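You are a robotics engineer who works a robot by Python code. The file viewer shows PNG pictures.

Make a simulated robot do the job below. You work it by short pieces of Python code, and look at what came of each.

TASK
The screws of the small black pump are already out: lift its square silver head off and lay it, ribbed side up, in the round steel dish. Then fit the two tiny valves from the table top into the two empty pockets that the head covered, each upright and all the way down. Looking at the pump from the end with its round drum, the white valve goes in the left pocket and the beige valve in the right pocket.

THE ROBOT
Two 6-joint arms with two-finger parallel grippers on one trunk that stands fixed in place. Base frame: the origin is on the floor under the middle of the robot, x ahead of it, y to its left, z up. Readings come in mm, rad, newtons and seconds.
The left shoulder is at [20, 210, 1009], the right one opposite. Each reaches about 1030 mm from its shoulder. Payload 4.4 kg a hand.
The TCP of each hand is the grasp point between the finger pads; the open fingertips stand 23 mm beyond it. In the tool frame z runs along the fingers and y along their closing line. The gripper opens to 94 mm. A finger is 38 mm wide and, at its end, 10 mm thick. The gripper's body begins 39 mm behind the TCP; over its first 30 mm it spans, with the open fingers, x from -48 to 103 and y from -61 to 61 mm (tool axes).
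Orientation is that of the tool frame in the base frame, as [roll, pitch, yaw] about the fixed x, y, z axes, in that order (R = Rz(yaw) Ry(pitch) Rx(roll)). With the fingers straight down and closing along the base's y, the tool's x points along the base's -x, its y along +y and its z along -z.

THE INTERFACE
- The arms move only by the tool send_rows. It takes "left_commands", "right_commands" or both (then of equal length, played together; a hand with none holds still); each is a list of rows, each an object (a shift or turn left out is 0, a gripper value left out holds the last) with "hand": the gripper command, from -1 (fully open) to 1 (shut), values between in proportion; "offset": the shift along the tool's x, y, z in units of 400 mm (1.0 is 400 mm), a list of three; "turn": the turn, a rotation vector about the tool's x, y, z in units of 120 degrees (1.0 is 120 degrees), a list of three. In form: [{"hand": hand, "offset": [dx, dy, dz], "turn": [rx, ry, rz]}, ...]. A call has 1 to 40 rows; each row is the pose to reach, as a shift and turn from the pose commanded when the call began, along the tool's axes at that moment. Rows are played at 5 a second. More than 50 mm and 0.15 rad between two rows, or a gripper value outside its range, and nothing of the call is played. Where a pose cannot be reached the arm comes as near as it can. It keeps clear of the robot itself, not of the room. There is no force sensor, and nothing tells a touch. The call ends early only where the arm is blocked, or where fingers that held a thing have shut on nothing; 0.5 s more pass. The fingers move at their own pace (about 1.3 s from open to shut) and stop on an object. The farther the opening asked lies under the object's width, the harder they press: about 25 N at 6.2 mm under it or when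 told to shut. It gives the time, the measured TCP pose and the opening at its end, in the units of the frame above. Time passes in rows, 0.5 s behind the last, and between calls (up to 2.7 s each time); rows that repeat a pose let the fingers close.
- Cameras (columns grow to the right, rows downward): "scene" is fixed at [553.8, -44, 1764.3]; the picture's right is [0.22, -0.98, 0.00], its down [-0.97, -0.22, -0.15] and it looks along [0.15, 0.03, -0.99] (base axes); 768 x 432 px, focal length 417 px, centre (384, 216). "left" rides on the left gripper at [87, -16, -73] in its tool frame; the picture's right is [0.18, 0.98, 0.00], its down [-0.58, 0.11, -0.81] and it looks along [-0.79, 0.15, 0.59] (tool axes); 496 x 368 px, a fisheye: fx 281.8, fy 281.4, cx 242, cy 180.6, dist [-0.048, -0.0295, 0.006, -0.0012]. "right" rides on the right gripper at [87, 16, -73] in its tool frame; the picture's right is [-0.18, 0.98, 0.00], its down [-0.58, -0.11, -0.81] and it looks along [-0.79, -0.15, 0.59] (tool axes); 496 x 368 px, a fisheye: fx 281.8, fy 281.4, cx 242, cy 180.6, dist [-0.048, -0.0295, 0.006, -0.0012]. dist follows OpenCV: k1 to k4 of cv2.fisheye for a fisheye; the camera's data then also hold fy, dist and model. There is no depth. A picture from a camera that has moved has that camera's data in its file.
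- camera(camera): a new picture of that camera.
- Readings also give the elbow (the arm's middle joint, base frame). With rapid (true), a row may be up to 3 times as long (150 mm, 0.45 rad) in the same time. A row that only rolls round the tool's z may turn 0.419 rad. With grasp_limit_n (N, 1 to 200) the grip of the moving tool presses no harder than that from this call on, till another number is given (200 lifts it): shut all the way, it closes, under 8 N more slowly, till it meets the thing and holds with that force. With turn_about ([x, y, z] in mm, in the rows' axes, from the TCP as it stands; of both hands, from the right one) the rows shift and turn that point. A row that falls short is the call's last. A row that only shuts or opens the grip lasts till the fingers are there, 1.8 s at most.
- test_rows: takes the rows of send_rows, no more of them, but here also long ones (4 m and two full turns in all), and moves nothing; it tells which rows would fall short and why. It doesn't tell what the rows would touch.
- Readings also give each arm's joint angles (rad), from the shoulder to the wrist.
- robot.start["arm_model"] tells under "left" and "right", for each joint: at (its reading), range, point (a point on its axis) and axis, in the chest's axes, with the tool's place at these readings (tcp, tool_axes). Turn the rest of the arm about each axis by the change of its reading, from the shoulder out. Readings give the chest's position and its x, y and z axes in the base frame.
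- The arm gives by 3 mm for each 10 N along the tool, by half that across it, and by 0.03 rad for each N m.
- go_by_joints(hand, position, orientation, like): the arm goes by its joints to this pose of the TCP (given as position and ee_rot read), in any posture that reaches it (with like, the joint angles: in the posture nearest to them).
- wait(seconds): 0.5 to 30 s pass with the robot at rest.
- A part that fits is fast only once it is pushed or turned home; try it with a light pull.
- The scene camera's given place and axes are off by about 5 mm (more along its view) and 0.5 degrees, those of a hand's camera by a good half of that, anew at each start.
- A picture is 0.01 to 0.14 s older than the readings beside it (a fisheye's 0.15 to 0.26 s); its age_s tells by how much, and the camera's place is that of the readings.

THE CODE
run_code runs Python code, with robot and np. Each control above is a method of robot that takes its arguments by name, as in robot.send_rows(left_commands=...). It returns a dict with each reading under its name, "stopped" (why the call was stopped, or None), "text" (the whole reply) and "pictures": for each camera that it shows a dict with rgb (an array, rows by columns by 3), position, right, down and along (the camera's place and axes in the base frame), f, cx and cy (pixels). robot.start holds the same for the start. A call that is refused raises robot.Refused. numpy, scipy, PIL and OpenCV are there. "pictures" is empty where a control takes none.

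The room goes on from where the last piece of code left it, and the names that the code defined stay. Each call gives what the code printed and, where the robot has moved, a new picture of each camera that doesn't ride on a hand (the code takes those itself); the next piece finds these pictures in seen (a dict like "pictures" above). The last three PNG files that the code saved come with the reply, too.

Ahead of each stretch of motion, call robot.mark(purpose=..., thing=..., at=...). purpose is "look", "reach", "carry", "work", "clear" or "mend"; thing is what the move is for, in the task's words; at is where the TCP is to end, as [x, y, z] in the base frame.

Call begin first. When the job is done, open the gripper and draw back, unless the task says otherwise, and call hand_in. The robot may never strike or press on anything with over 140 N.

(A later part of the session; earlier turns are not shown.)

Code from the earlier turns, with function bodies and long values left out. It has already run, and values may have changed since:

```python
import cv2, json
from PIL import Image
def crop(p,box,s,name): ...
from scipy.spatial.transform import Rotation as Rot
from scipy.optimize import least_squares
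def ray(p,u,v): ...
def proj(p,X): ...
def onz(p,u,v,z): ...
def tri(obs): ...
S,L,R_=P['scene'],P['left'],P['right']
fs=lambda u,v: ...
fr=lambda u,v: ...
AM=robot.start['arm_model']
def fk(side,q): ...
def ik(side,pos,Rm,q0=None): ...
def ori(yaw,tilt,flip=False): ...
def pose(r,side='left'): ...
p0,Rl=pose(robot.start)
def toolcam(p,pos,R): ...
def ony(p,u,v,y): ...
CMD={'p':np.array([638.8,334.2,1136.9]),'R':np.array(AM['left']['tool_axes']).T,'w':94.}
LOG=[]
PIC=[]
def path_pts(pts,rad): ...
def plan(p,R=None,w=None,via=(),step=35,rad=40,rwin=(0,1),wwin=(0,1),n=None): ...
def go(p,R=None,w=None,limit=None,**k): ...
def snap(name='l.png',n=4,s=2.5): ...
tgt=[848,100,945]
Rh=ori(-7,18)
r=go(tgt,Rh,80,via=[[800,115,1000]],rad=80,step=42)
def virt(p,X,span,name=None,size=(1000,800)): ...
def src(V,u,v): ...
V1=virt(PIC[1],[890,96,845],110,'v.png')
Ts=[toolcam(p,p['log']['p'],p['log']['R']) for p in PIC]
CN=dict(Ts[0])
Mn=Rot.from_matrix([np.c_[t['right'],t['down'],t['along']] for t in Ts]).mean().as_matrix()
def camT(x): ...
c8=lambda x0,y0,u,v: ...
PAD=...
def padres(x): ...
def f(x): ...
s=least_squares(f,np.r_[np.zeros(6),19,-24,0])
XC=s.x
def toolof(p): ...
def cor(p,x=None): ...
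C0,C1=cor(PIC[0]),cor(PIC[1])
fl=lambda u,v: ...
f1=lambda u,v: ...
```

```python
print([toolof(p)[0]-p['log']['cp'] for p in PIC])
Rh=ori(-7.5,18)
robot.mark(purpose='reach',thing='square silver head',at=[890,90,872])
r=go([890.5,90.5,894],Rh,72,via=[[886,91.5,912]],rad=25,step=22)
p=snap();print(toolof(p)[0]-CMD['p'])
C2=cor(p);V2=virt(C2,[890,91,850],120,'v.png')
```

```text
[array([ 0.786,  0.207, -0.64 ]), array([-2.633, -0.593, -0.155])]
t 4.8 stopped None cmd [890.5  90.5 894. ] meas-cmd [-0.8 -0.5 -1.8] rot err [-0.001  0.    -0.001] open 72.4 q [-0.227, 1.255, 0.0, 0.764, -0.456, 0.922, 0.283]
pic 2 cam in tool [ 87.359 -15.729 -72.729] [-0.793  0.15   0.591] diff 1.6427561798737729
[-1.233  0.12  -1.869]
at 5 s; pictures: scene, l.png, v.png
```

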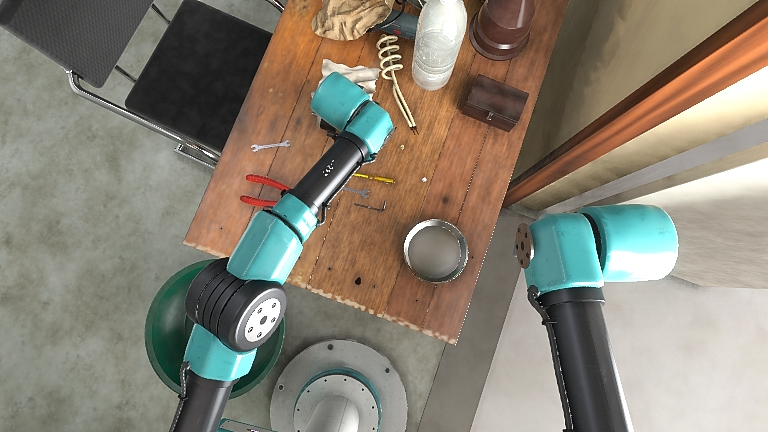

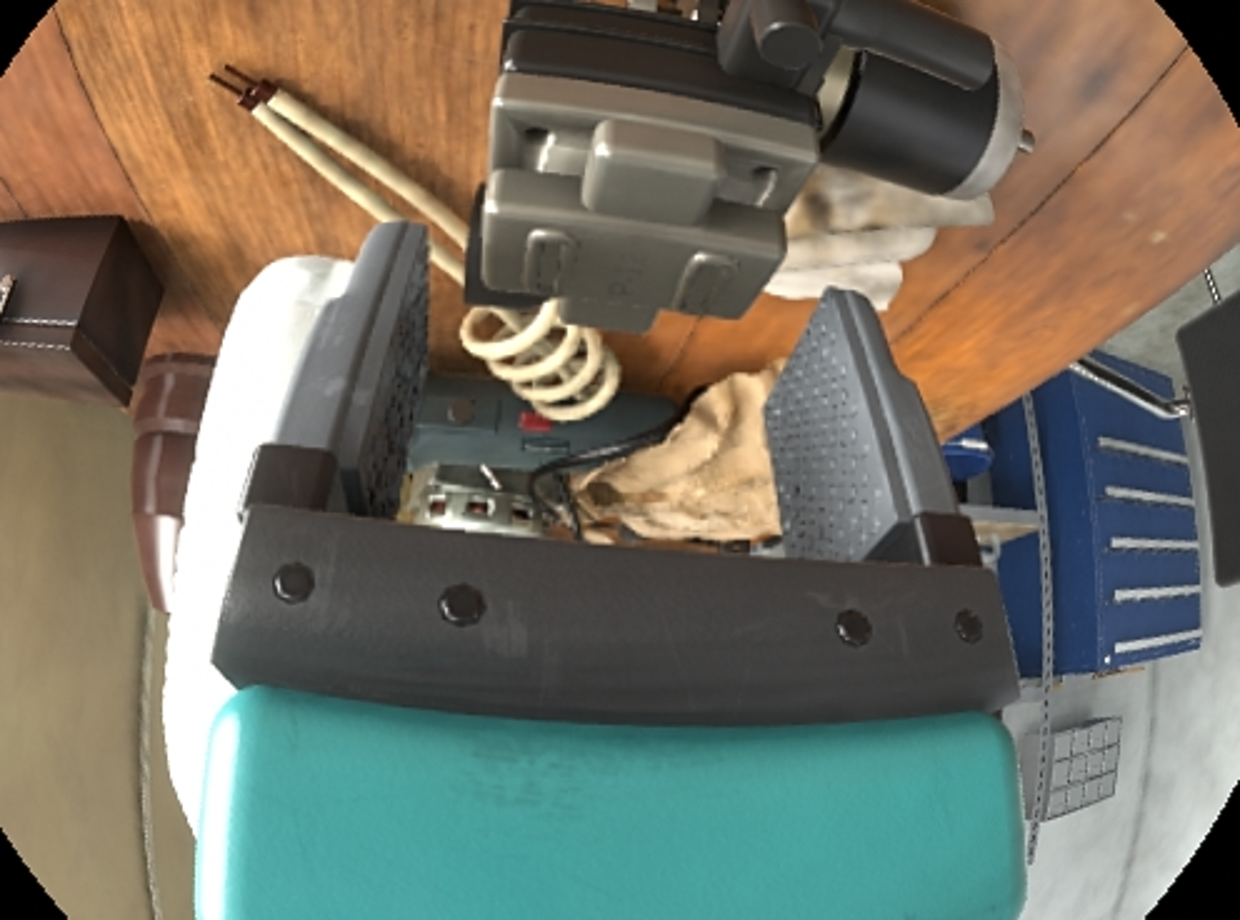

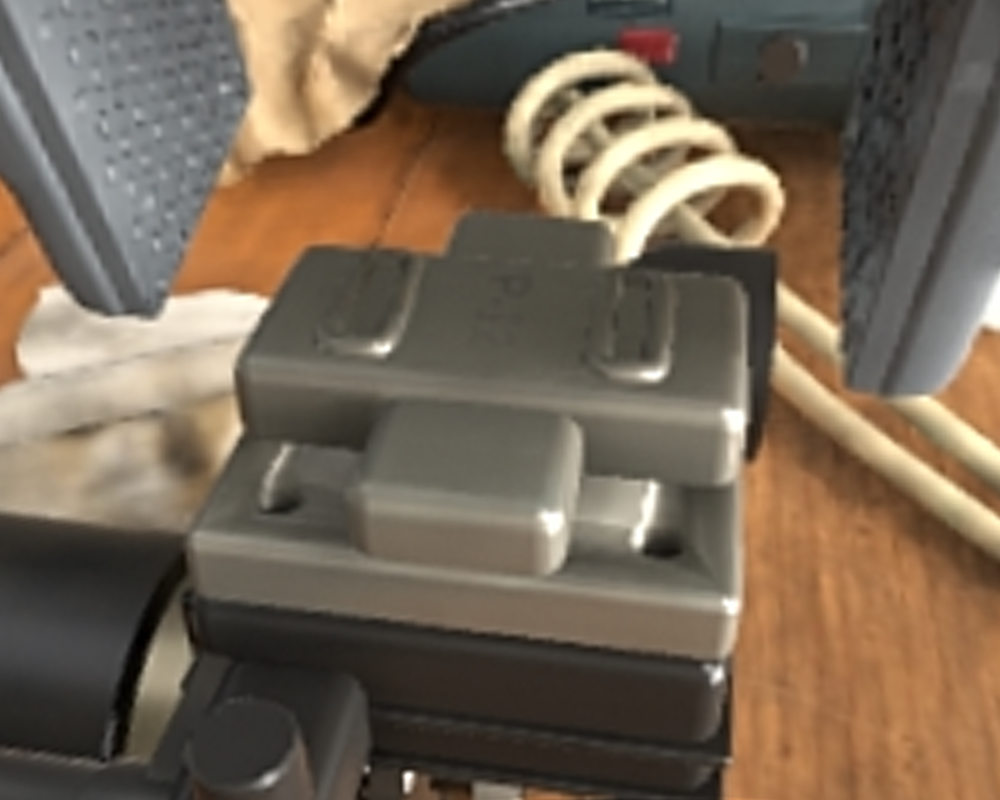

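```python
GX=(540,1100);GY=(-260,380)
def ortho(p,z=750,res=1.,gx=GX,gy=GY):
    xs=np.arange(gx[1],gx[0],-res);ys=np.arange(gy[1],gy[0],-res)
    Y,X=np.meshgrid(ys,xs);m=proj(p,np.c_[X.ravel(),Y.ravel(),np.full(X.size,z)]).reshape(*X.shape,2).astype(np.float32)
    return cv2.remap(p['rgb'],m[...,0],m[...,1],cv2.INTER_CUBIC),m
ims=[ortho(p)[0] for p in (S,R_,C0,C1,C2)]
Image.fromarray(np.vstack([np.hstack(ims[:3]),np.hstack(ims[3:]+[ims[0]*0])])).save('o.png')
f2=lambda u,v:(C2,*src(V2,u,v))
print('hole r',tri([f1(700,507),f2(661,546)]))
print('hole l',tri([f1(315,474),f2(282,503)]))
print('post',tri([f1(310,710),f2(243,746)]),tri([f1(310,710),f2(243,746),fl(392,318)]))
print('nr',tri([fl(170,445),f1(768,565),f2(731,606)]))
print('nl',tri([fl(415,480),f1(238,515),f2(195,543)]))
print('top nr',tri([fl(160,545),f1(768,376),f2(735,416)]))
crop(PIC[2],(290,105,400,235),8,'a.png');crop(PIC[2],(85,75,195,215),8,'b.png')
```

```text
hole r (array([863.623,  73.63 , 852.222]), [[0.1, -0.0], [-0.2, 0.0]])
hole l (array([864.545, 111.775, 855.936]), [[0.1, -0.2], [-0.2, 0.3]])
post (array([838.338, 110.61 , 852.293]), [[-0.0, -0.3], [0.1, 0.5]]) (array([842.901, 112.533, 841.097]), [[1.7, -4.6], [-1.3, -6.1], [-0.4, 3.3]])
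nr (array([855.969,  67.599, 852.541]), [[0.1, -0.3], [-0.1, 0.4], [-0.1, 0.8]])
nl (array([862.011, 119.906, 853.051]), [[0.0, -0.3], [0.9, 0.2], [-1.3, 1.0]])
top nr (array([871.494,  66.778, 863.123]), [[0.1, -0.3], [-0.4, 0.4], [0.2, 0.4]])
at 5 s; pictures: o.png, a.png, b.png
```

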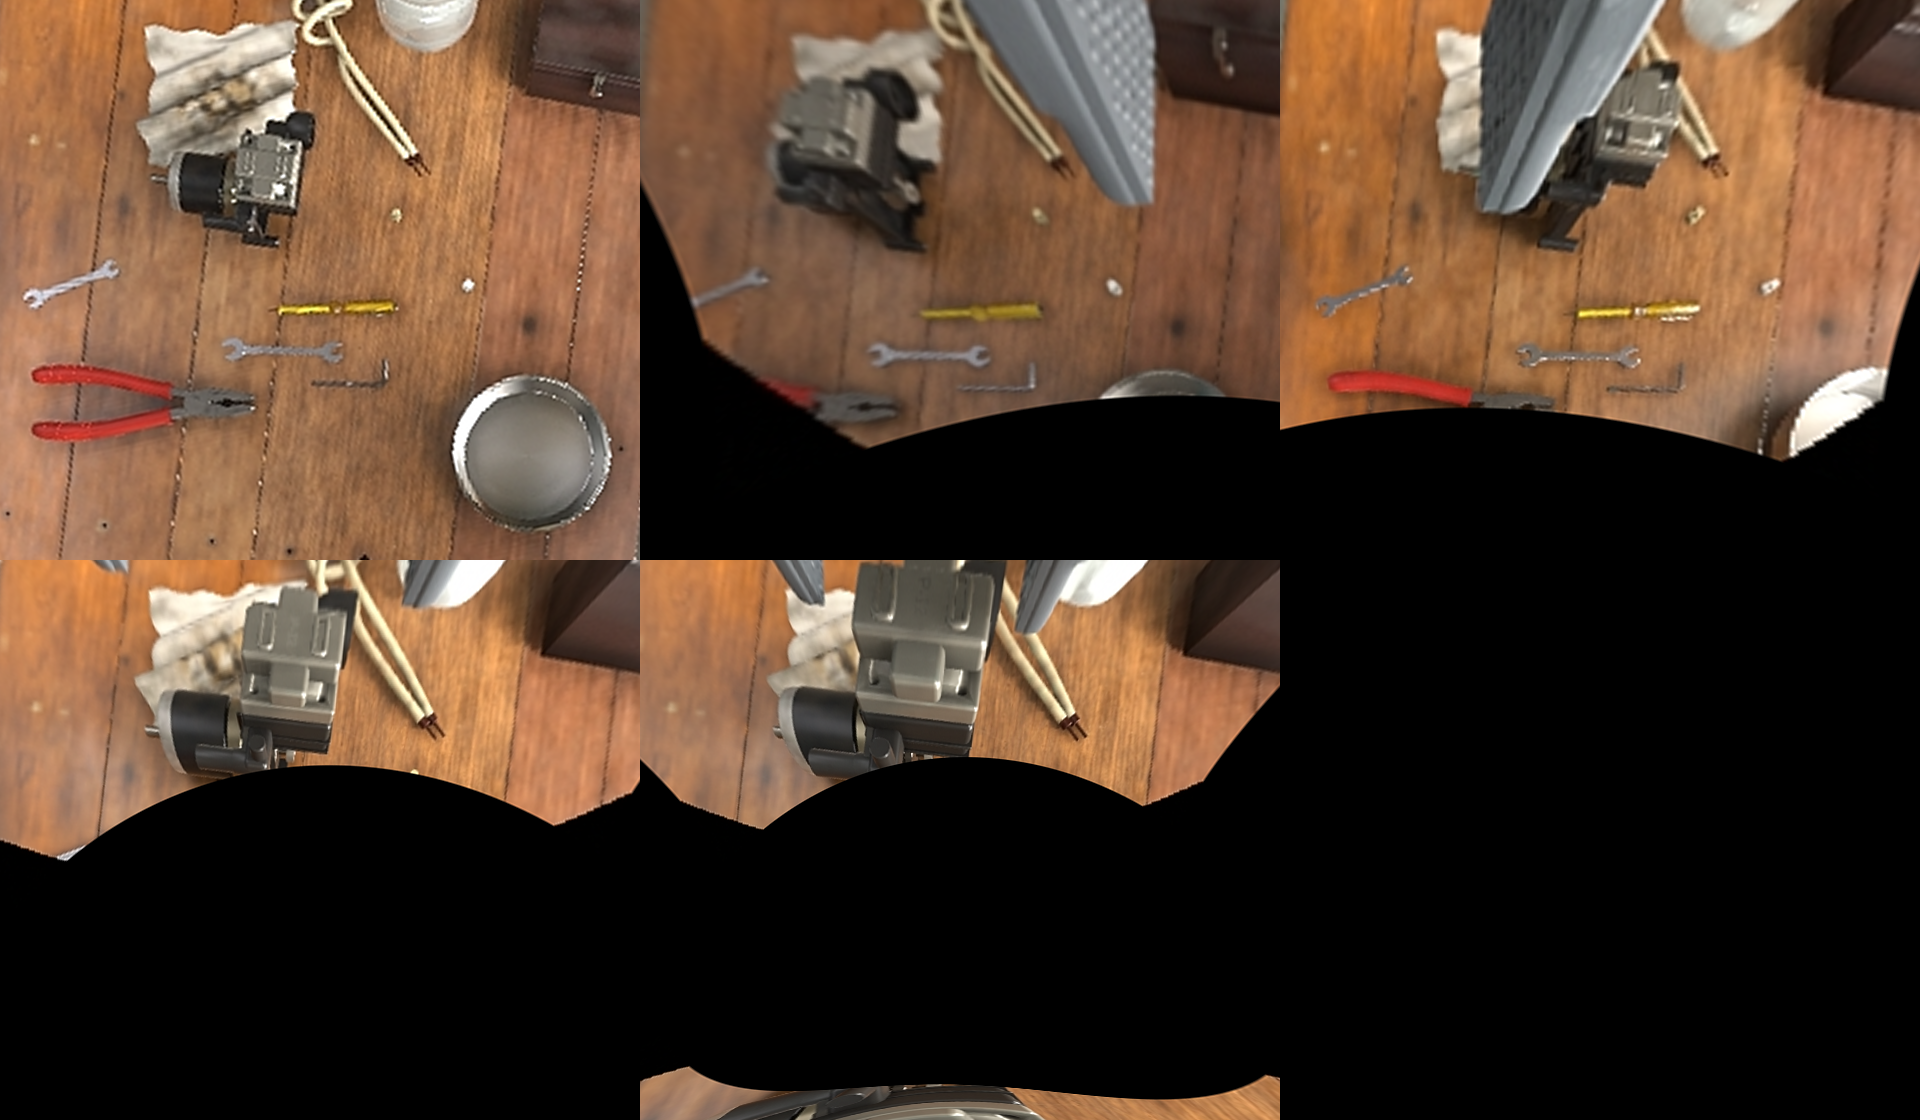

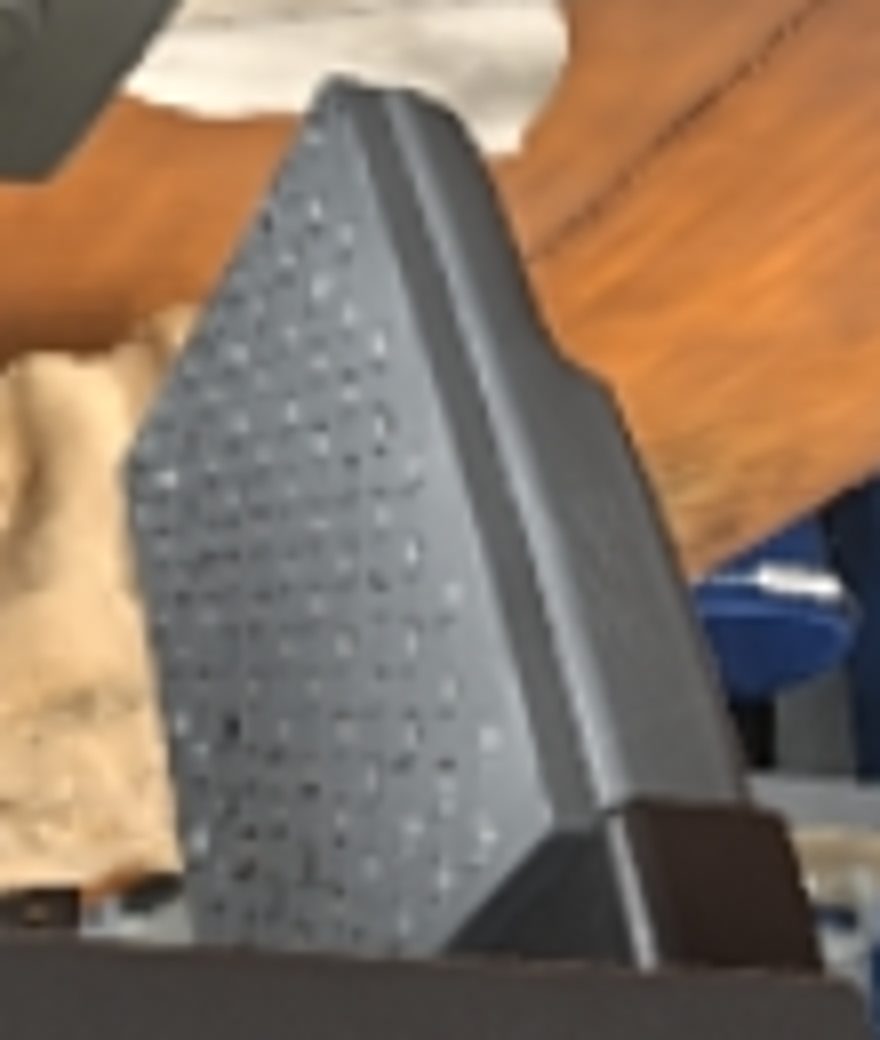

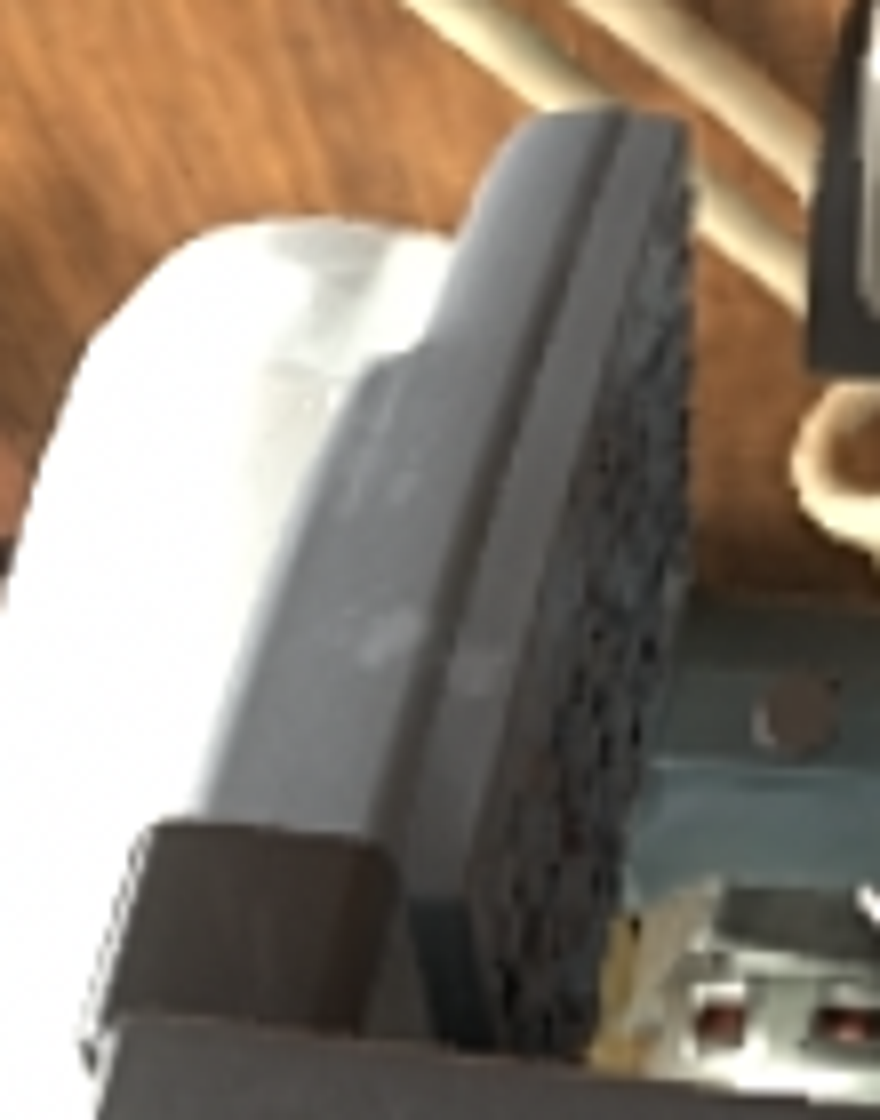

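```python
PAD+=[(72.4,1,1,1,*c8(290,105,333,72)),(72.4,1,-1,1,*c8(290,105,123,462)),(72.4,1,1,0,*c8(290,105,555,830)),
(72.4,-1,1,1,*c8(85,75,688,121)),(72.4,-1,-1,1,*c8(85,75,692,577)),(72.4,-1,1,0,*c8(85,75,467,897))]
def hp(im,s1=1.2,s2=7):
    g=np.log(im.astype(np.float32).mean(2)+10);return cv2.GaussianBlur(g,(0,0),s1)-cv2.GaussianBlur(g,(0,0),s2)
def woodmask(im,m,p):
    h=cv2.cvtColor(im,cv2.COLOR_RGB2HSV);H,W=p['rgb'].shape[:2]
    k=(h[...,0]>=5)&(h[...,0]<=19)&(h[...,1]>75)&(h[...,2]>60)&(m[...,0]>2)&(m[...,0]<W-3)&(m[...,1]>2)&(m[...,1]<H-3)
    k=cv2.morphologyEx(k.astype(np.uint8),cv2.MORPH_CLOSE,np.ones((5,5),np.uint8))
    return cv2.erode(k,np.ones((9,9),np.uint8))
def match(pa,pb,z,h=20,sr=8,st=22,thr=.72,s1=1.2):
    (A,ma),(B,mb)=ortho(pa,z),ortho(pb,z);ka,kb=woodmask(A,ma,pa),woodmask(B,mb,pb);A,B=hp(A,s1),hp(B,s1);out=[]
    for i in range(h+sr,A.shape[0]-h-sr,st):
        for j in range(h+sr,A.shape[1]-h-sr,st):
            if ka[i-h:i+h+1,j-h:j+h+1].mean()<.97 or kb[i-h:i+h+1,j-h:j+h+1].mean()<.97: continue
            c=cv2.matchTemplate(B[i-h-sr:i+h+sr+1,j-h-sr:j+h+sr+1],A[i-h:i+h+1,j-h:j+h+1],cv2.TM_CCOEFF_NORMED)
            a,b=np.unravel_index(c.argmax(),c.shape)
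            if c[a,b]<thr or min(a,b)==0 or max(a,b)==2*sr: continue
            g=np.array([c[a+1,b]-c[a-1,b],c[a,b+1]-c[a,b-1]])/2
            xy=(c[a+1,b+1]+c[a-1,b-1]-c[a+1,b-1]-c[a-1,b+1])/4
            Hh=-np.array([[c[a+1,b]+c[a-1,b]-2*c[a,b],xy],[xy,c[a,b+1]+c[a,b-1]-2*c[a,b]]])
            e,E=np.linalg.eigh(Hh)
            if e[0]<=0.002: continue
            d=np.linalg.solve(Hh,g)
            if abs(d).max()>1.2: continue
            d=d+[a-sr,b-sr];Xa=np.array([GX[1]-i,GY[1]-j,z]);Xb=Xa-np.r_[d,0]
            sig=np.sqrt(.2**2+.08*(1.02-c[a,b])/e)
            out.append((proj(pa,Xa)[0],proj(pb,Xb)[0],(E/sig).T))
    return out
def camdirs(p,uv):
    q=dict(p);q.update(right=np.array([1.,0,0]),down=np.array([0,1.,0]),along=np.array([0,0,1.]))
    return np.array([ray(q,*a)[1] for a in uv])
def nudge(p,x,c=None):
    q=dict(p);R=Rot.from_rotvec(x[3:6]).as_matrix();c=p['position'] if c is None else c
    q['position']=c+R@(p['position']-c)+x[:3]
    for k in('right','down','along'):q[k]=R@p[k]
    return q
ps=[robot.camera(camera='right')['pictures']['right'] for _ in range(1)]
BA={'x':np.r_[XC,750,np.zeros(12)]};MT={};TIE=[]
def cams(x):
    c={'S':nudge(S,x[10:16]),'R':nudge(R_,x[16:22])}
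    for i,p in enumerate(PIC):
        if 'tp' not in p: p['tp']=toolof(p)
        d=x[22+6*i:28+6*i];q=cor(p,x);c[i]=nudge(q,d,p['tp'][0]) if len(d)==6 else q
    return c
def addpairs(prs):
    c=cams(BA['x'])
    for a,b in prs:
        m=match(c[a],c[b],BA['x'][9],s1=1.8 if a in('S','R',0) else 1.0);print((a,b),len(m),end='; ')
        if m: MT[a,b]=(camdirs(c[a],[k[0] for k in m]),camdirs(c[b],[k[1] for k in m]),np.array([k[2] for k in m]))
    print()
def hit(p,d,z):
    D=d@np.array([p['right'],p['down'],p['along']]);return p['position'][:2]+D[:,:2]*((z-p['position'][2])/D[:,2:3])
def bares(x):
    c=cams(x);o=[padres(x)/.6,x[:3]/3,x[3:6]/.005,[(x[6]-19)/.3,x[8]/.4],x[10:13]/6,x[13:16]/.009,x[16:19]/3,x[19:22]/.005]
    d=x[22:].reshape(-1,6);o+=[d[:,:3].ravel()/.4,d[:,3:].ravel()/.0012]
    for (a,b),(da,db,W) in MT.items():
        e=np.einsum('nij,nj->ni',W,hit(c[a],da,x[9])-hit(c[b],db,x[9])).ravel()/1.5
        o.append(np.sign(e)*np.sqrt(2*np.log1p(e*e/2)))
    for t in TIE:
        ob=[(c[k],u,v) for k,u,v in t];X=tri(ob)[0]
        o.append(np.concatenate([proj(p,X)[0]-[u,v] for p,u,v in ob])/.5)
    return np.concatenate(o)
def solve():
    x0=np.r_[BA['x'],np.zeros(22+6*len(PIC)-len(BA['x']))]
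    s=least_squares(bares,x0,x_scale='jac',max_nfev=25);BA['x']=s.x;sd=np.sqrt(np.diag(np.linalg.inv(s.jac.T@s.jac)))
    print('rms',np.sqrt(np.mean(s.fun**2)),'mount',s.x[:10],'sd',sd[:10]);print('S,R',s.x[10:22]);print(s.x[22:].reshape(-1,6)[-4:])
    return cams(s.x)
addpairs([('S','R'),('S',0),('R',0),('S',1),(0,1),(0,2),(1,2),('S',2),('R',1)])
C=solve()
fs=lambda u,v:(C['S'],305+u/12-.5,90+v/12-.5)
fl=lambda u,v:(C[0],60+u/10-.5,60+v/10-.5)
fr=lambda u,v:(C['R'],405+u/10-.5,60+v/10-.5)
f1=lambda u,v:(C[1],*src(V1,u,v));f2=lambda u,v:(C[2],*src(V2,u,v))
print('hole r',tri([f1(700,507),f2(661,546)]))
print('hole l',tri([f1(315,474),f2(282,503)]))
print('nr',tri([fs(700,535),fr(432,385),fl(170,445),f1(768,565),f2(731,606)]))
print('nl',tri([fs(445,445),fr(590,430),fl(415,480),f1(238,515),f2(195,543)]))
print('top nr',tri([fs(718,437),fr(435,487),fl(160,545),f1(768,376),f2(735,416)]))
print('white',tri([(C['S'],290+672/5-.5,70+548/5-.5),(C[0],68/2-.5,123/2-.5),(C['R'],729/2-.5,101/2-.5)]))
print('beige',tri([(C['S'],290+561/5-.5,70+385/5-.5),(C[0],124/2-.5,169/2-.5),(C['R'],787/2-.5,159/2-.5)]))
```

```text
('S', 'R') 21; ('S', 0) 0; ('R', 0) 78; ('S', 1) 31; (0, 1) 49; (0, 2) 28; (1, 2) 61; ('S', 2) 26; ('R', 1) 19; 
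rms 0.5132786031203784 mount [  3.264  -2.555  -1.852   0.001  -0.002   0.003  18.491 -27.704   0.22
 757.943] sd [0.565 0.223 0.672 0.001 0.001 0.001 0.146 0.369 0.269 0.657]
S,R [ 2.34  -4.502  2.122 -0.005  0.009  0.009 -3.079  0.309  1.557  0.005
 -0.003 -0.001]
[[ 0.126 -0.048 -0.156  0.     0.    -0.   ]
 [-0.488 -0.133  0.327  0.001  0.     0.001]
 [ 0.406  0.196 -0.209 -0.001 -0.001 -0.001]]
hole r (array([859.142,  74.507, 857.205]), [[0.3, 0.0], [-0.5, -0.0]])
hole l (array([864.868, 111.652, 855.99 ]), [[0.0, -0.0], [-0.0, 0.0]])
nr (array([855.102,  68.031, 852.789]), [[-0.2, -0.4], [-0.0, 0.6], [-0.3, -0.4], [0.4, -0.6], [-0.2, -1.5]])
nl (array([861.769, 119.687, 853.444]), [[-0.3, -0.7], [-0.2, -0.6], [-0.6, -0.1], [0.8, 0.1], [-0.7, 0.3]])
top nr (array([870.895,  67.321, 863.46 ]), [[0.0, -0.3], [0.0, -0.0], [-0.2, -0.2], [0.3, 0.0], [0.3, -0.4]])
white (array([805.677, -95.028, 762.159]), [[0.1, 0.2], [0.1, 0.0], [0.1, 0.2]])
beige (array([874.395, -22.948, 763.598]), [[-0.0, -0.0], [-0.0, 0.0], [-0.0, -0.1]])
at 5 s; pictures: none, as the robot has not moved
```

```python
for z in (862.5,864):
    q=np.array([onz(*f2(*q),z) for q in [(745,415),(236,368),(746,280),(305,246)]]);print(z,q,q.mean(0))
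a,b=onz(*f2(741,606),853),onz(*f2(187,540),853);print(a,b,np.degrees(np.arctan2(*(b-a)[:2])))
def zat(ob,X):
    o,d=ray(*ob);t=((X-o)[:2]@d[:2])/(d[:2]@d[:2]);return o+t*d
print('bottom',zat(f2(725,660),a),zat(f2(195,597),b))
print('top edge',[onz(*f2(*q),853) for q in [(250,551),(680,601)]])
Sc=C['S']
crop(S,(395,210,477,292),11,'d.png');crop(L,(0,0,40,50),16,'a.png');crop(R_,(295,0,385,25),10,'b.png')
rim=[(570,890),(891,915),(730,744),(735,1066)]
for z in (775,780,785,790,795):
    q=np.array([onz(Sc,290+u/5-.5,70+v/5-.5,z) for u,v in rim]);c=q.mean(0)
    print(z,c,np.linalg.norm(q-c,axis=1).mean(),np.linalg.norm(onz(C['R'],685/2-.5,24/2-.5,z)-c))
q=np.array([onz(Sc,290+u/5-.5,70+v/5-.5,760) for u,v in [(592,905),(853,915),(722,780),(722,1043)]]);print(q.mean(0),np.linalg.norm(q-q.mean(0),axis=1))
```

```text
862.5 [[872.64   65.9   862.5  ]
 [878.421 118.361 862.5  ]
 [898.411  62.6   862.5  ]
 [904.058 115.525 862.5  ]] [888.383  90.596 862.5  ]
864 [[870.707  66.328 864.   ]
 [876.368 117.702 864.   ]
 [895.944  63.098 864.   ]
 [901.474 114.925 864.   ]] [886.123  90.513 864.   ]
[855.806  67.146 853.   ] [862.316 120.993 853.   ] 6.894169457120516
bottom [855.943  67.705 845.18 ] [862.141 121.409 845.011]
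top edge [array([861.053, 114.429, 853.   ]), array([856.197,  72.784, 853.   ])]
775 [ 640.922 -158.373  775.   ] 76.38826908363012 79.76948615457337
780 [ 640.495 -157.819  780.   ] 76.00302308176276 77.99272113957768
785 [ 640.067 -157.265  785.   ] 75.61777707989548 76.26012604198529
790 [ 639.64  -156.711  790.   ] 75.23253107802816 74.57477952307549
795 [ 639.212 -156.157  795.   ] 74.84728507616086 72.93995682534681
[ 637.768 -156.451  760.   ] [62.827 63.056 63.175 63.346]
at 5 s; pictures: d.png, a.png, b.png
```

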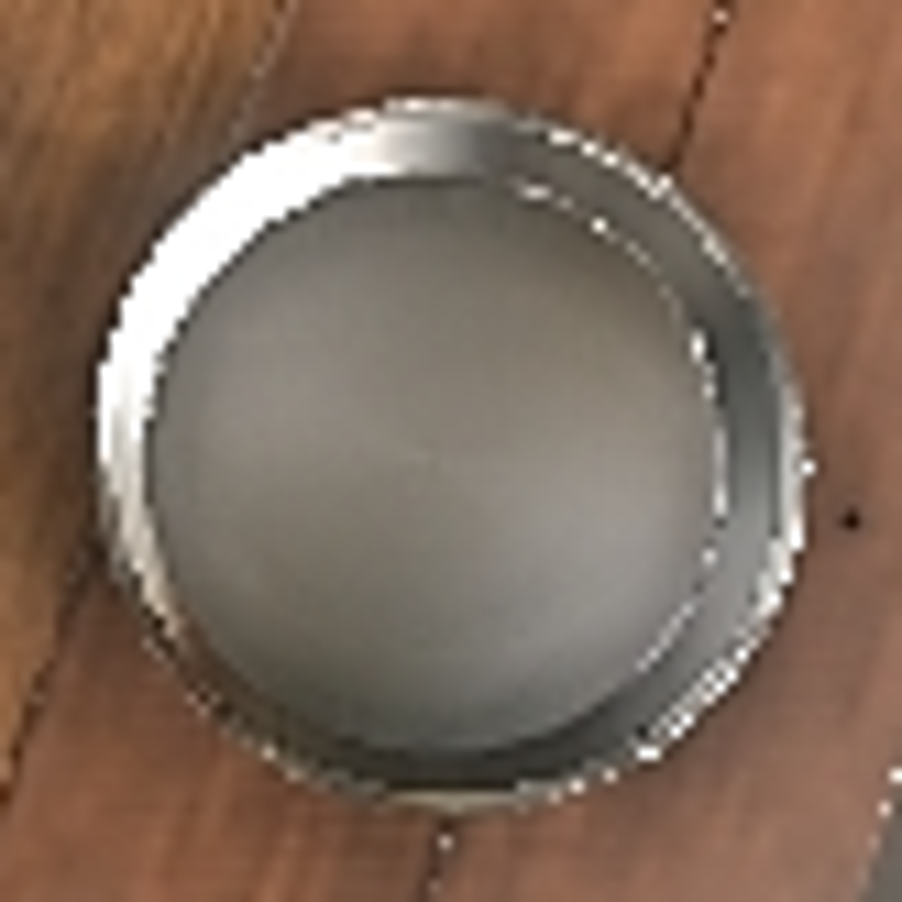

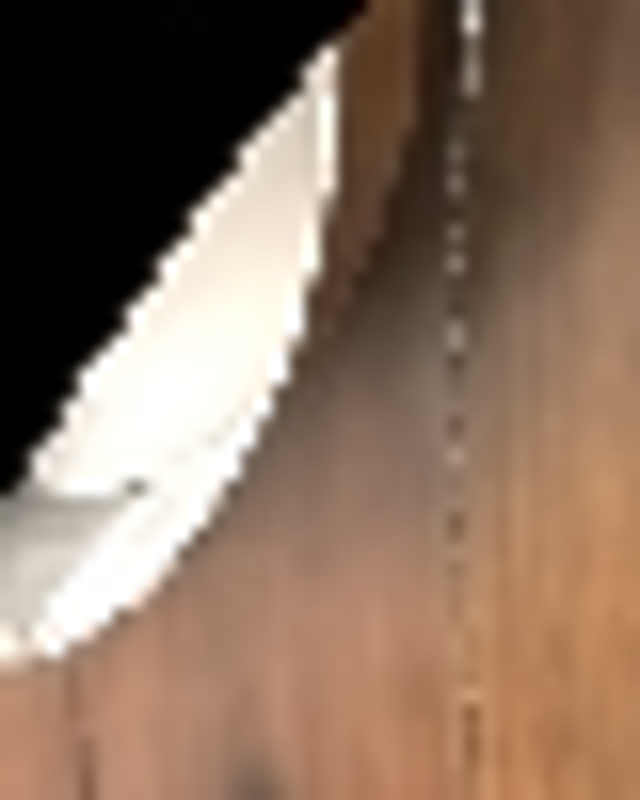

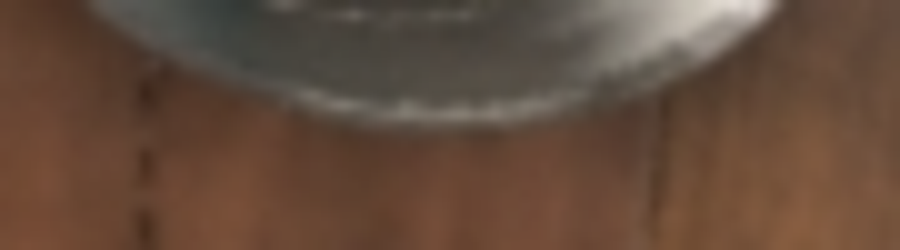

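```python
Rh=ori(-6.8,18)
def grip(w,limit=None,n=1):
    kw={} if limit is None else {'grasp_limit_n':limit}
    r=robot.send_rows(left_commands=[{'hand':1-2*w/94}]*n,**kw);CMD['w']=w;pm,Rm=pose(r)
    LOG.append(dict(cp=CMD['p'].copy(),cR=CMD['R'].copy(),p=pm,R=Rm,w=r['left_opening'],q=r['left_joint angles']))
    print('t',r['t'],r['stopped'],'meas-cmd',pm-CMD['p'],'rot err',Rot.from_matrix(Rm@CMD['R'].T).as_rotvec(),'open',r['left_opening']);return r
robot.mark(purpose='reach',thing='square silver head',at=[885,90.8,877])
go([885,90.8,877],Rh,66,step=8)
grip(0,20)
p=snap();print(toolof(p)[0]-CMD['p'])
V3=virt(cor(p,BA['x']),[887,91,850],120,'v.png')
```

```text
t 5.9 stopped None cmd [885.   90.8 877. ] meas-cmd [1.2 1.5 0.3] rot err [ 0.001 -0.002  0.004] open 66.1 q [-0.222, 1.248, 0.0, 0.824, -0.478, 0.874, 0.325]
t 6.8 None meas-cmd [ 0.8 -0.3  0.3] rot err [ 0.003 -0.002  0.004] open 53.4
pic 3 cam in tool [ 88.661 -16.148 -71.972] [-0.792  0.148  0.592] diff 2.7743305136746144
[-0.706 -0.31  -0.977]
at 7 s; pictures: scene, l.png, v.png
```

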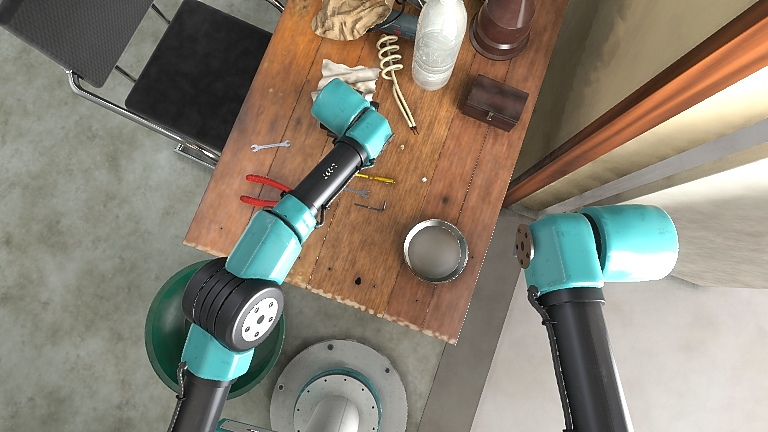

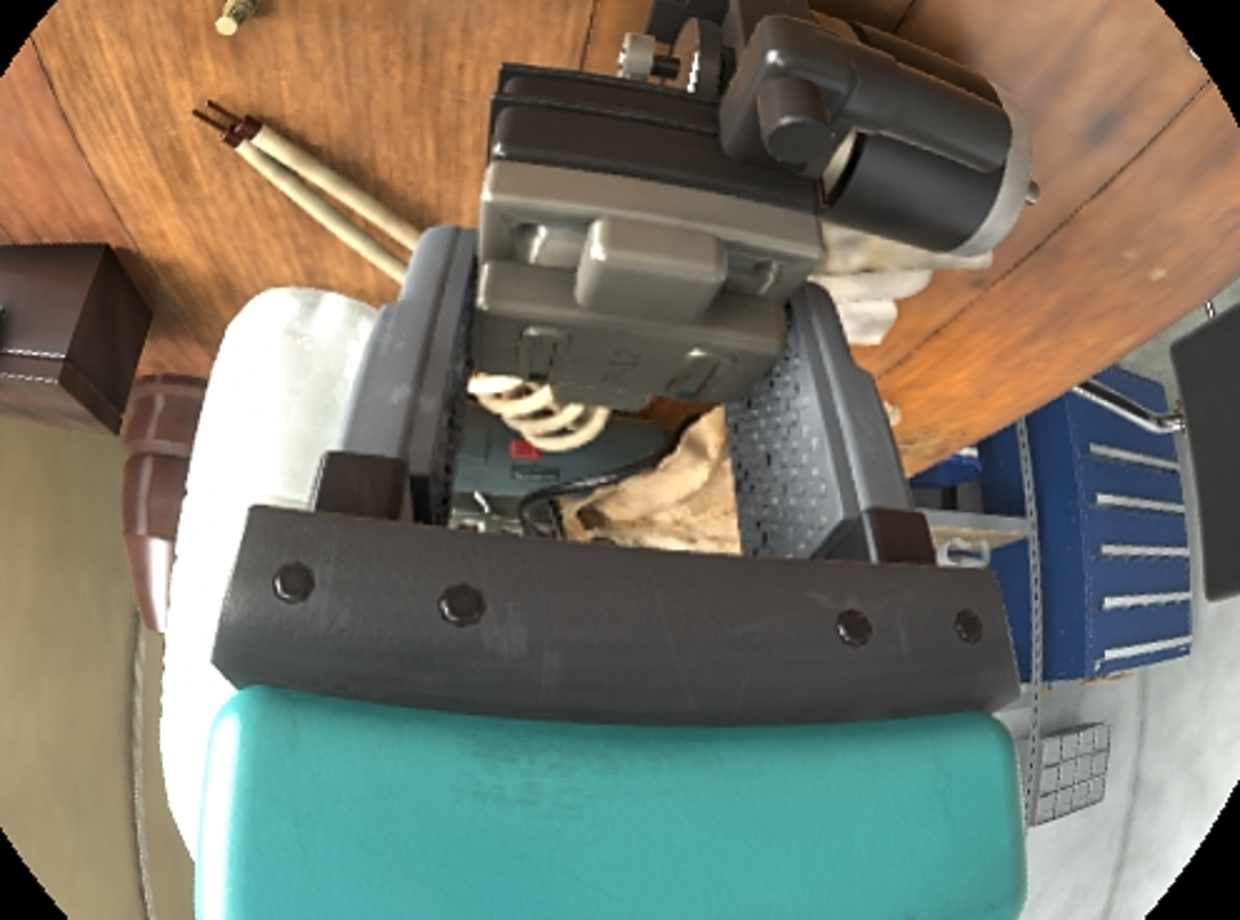

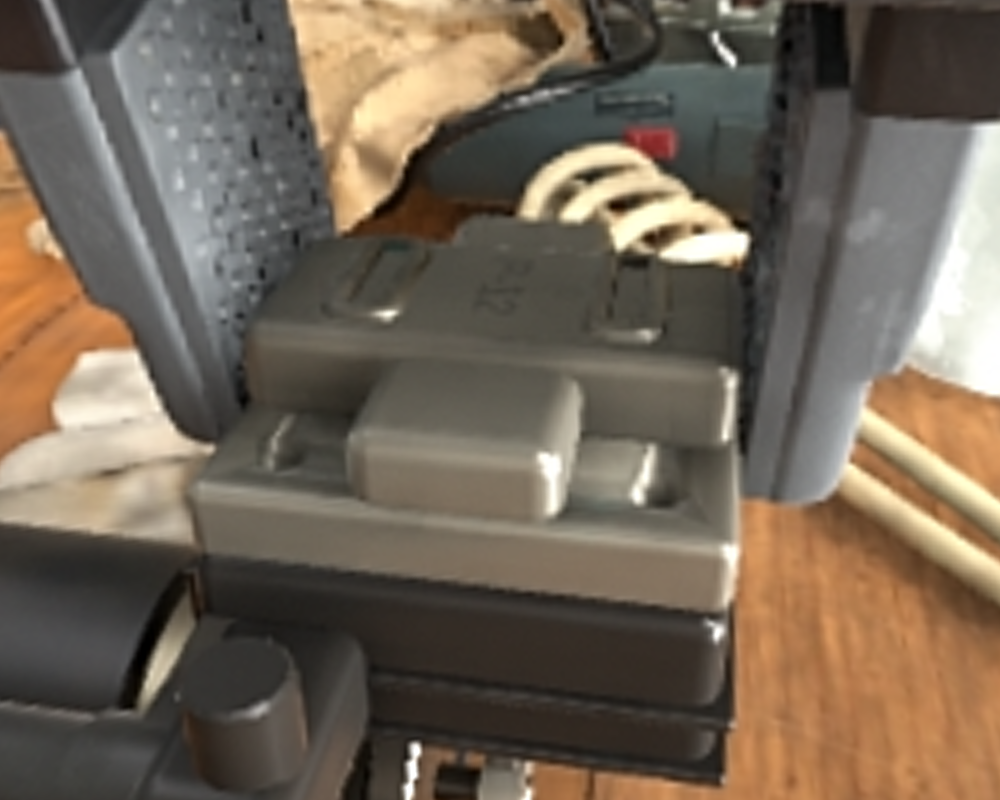

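```python
robot.mark(purpose='carry',thing='square silver head',at=[637,-156,791])
go([885,90.8,909],step=10)
p=snap();print(toolof(p)[0]-CMD['p'])
V4=virt(cor(p,BA['x']),[887,91,845],100,'v.png')
```

```text
t 8.2 stopped None cmd [885.   90.8 909. ] meas-cmd [ 0.1  0.3 -1.1] rot err [ 0.003 -0.002  0.004] open 53.1 q [-0.236, 1.22, 0.0, 0.801, -0.464, 0.925, 0.311]
pic 4 cam in tool [ 87.137 -15.928 -73.472] [-0.79   0.148  0.595] diff 1.7336043419822347
[-0.564  0.506 -0.863]
at 8 s; pictures: scene, l.png, v.png
```

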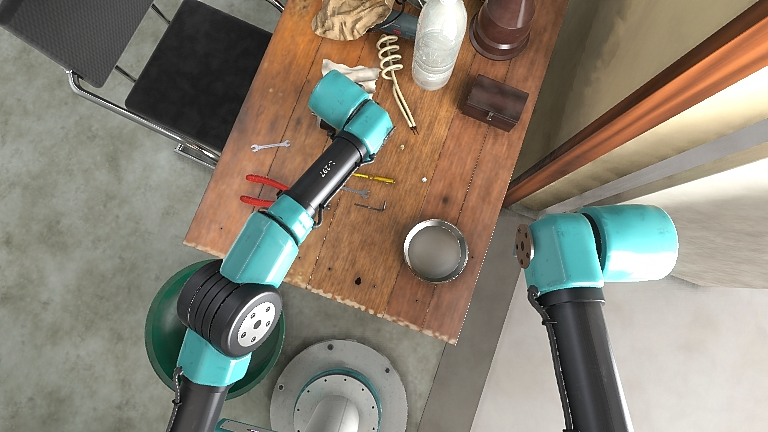

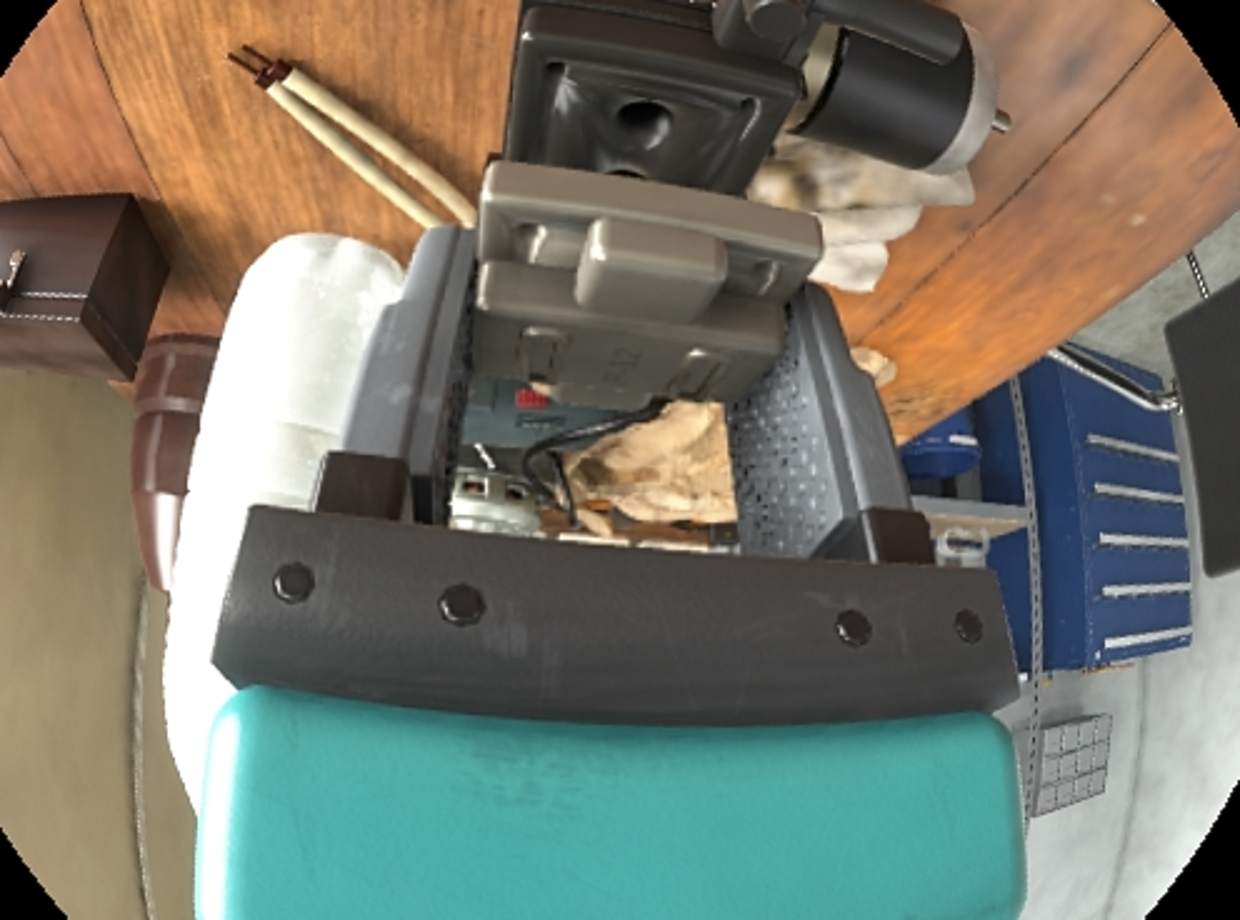

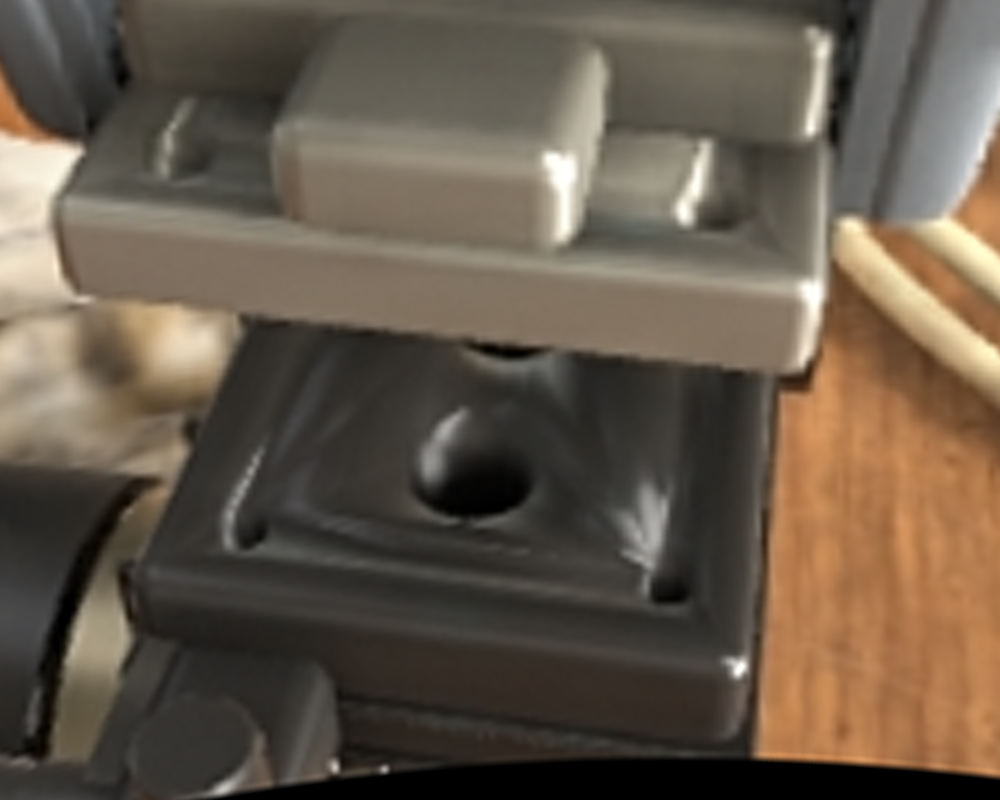

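```python
for yaw in (-6.8,-15,-22,-30):
    print(yaw,[ik('left',np.array(t),ori(yaw,18),LOG[-1]['q'])[0] for t in ([760,-30,900],[637,-156,850],[637,-156,791])])
print(robot.test_rows(left_commands=plan([637,-155.5,822],ori(-25,18),via=[[800,5,912],[645,-147,880]],rad=60,step=42)[0])['text'])
```

```text
-6.8 [array([-0.409,  1.027,  0.   ,  1.427, -0.717,  0.635,  0.81 ]), array([-0.599,  1.057,  0.   ,  1.714, -1.035,  0.502,  1.379]), array([-0.554,  1.141,  0.   ,  1.724, -1.234,  0.449,  1.554])]
-15 [array([-0.403,  1.023,  0.   ,  1.42 , -0.65 ,  0.612,  0.611]), array([-0.591,  1.049,  0.   ,  1.722, -1.016,  0.456,  1.219]), array([-0.542,  1.133,  0.   ,  1.735, -1.241,  0.401,  1.415])]
-22 [array([-0.399,  1.022,  0.   ,  1.407, -0.581,  0.603,  0.429]), array([-0.585,  1.044,  0.   ,  1.724, -0.976,  0.422,  1.06 ]), array([-0.535,  1.128,  0.   ,  1.74 , -1.222,  0.362,  1.275])]
-30 [array([-0.393,  1.023,  0.   ,  1.385, -0.493,  0.606,  0.212]), array([-0.581,  1.042,  0.   ,  1.716, -0.896,  0.392,  0.846]), array([-0.53 ,  1.125,  0.   ,  1.738, -1.161,  0.323,  1.078])]
every row is in reach
at 8 s; pictures: scene
```

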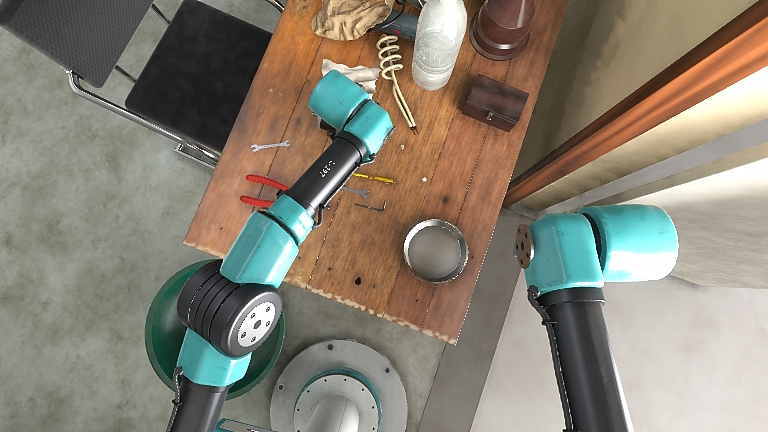

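```python
robot.mark(purpose='carry',thing='square silver head',at=[637,-156,791])
go([637,-156,828],via=[[800,5,912],[640,-153,885]],rad=[60,50],step=42)
p=snap();print(toolof(p)[0]-CMD['p'])
c=cor(p,BA['x']);im=cv2.resize(p['rgb'],None,fx=2.5,fy=2.5,interpolation=cv2.INTER_CUBIC)
def circ(c,r,n=60):
    a=np.linspace(0,2*np.pi,n,endpoint=False);return np.array(c)+np.c_[r*np.cos(a),r*np.sin(a),0*a]
for X in (circ([639,-156.5,759.5],63),circ([639.5,-156.7,788],75.3)):
    for u,v in proj(c,X): cv2.circle(im,(int((u+.5)*2.5),int((v+.5)*2.5)),2,(255,0,0),-1)
Image.fromarray(im).save('l.png')
S2=dict(C['S']);S2['rgb']=np.mean([robot.camera(camera='scene')['pictures']['scene']['rgb'] for _ in range(6)],0).astype(np.uint8)
crop((255*(S2['rgb']/255.)**.6).astype(np.uint8),(305,90,385,155),12,'s.png')
```

```text
t 11.4 stopped None cmd [ 637. -156.  828.] meas-cmd [-1.7 -0.1  0.1] rot err [ 0.001 -0.002  0.004] open 53.1 q [-0.585, 1.087, 0.0, 1.723, -1.11, 0.482, 1.45]
pic 5 cam in tool [ 86.935 -15.18  -71.479] [-0.792  0.149  0.593] diff 8.730868688639552
[-1.375  0.837 -1.246]
at 11 s; pictures: scene, l.png, s.png
```

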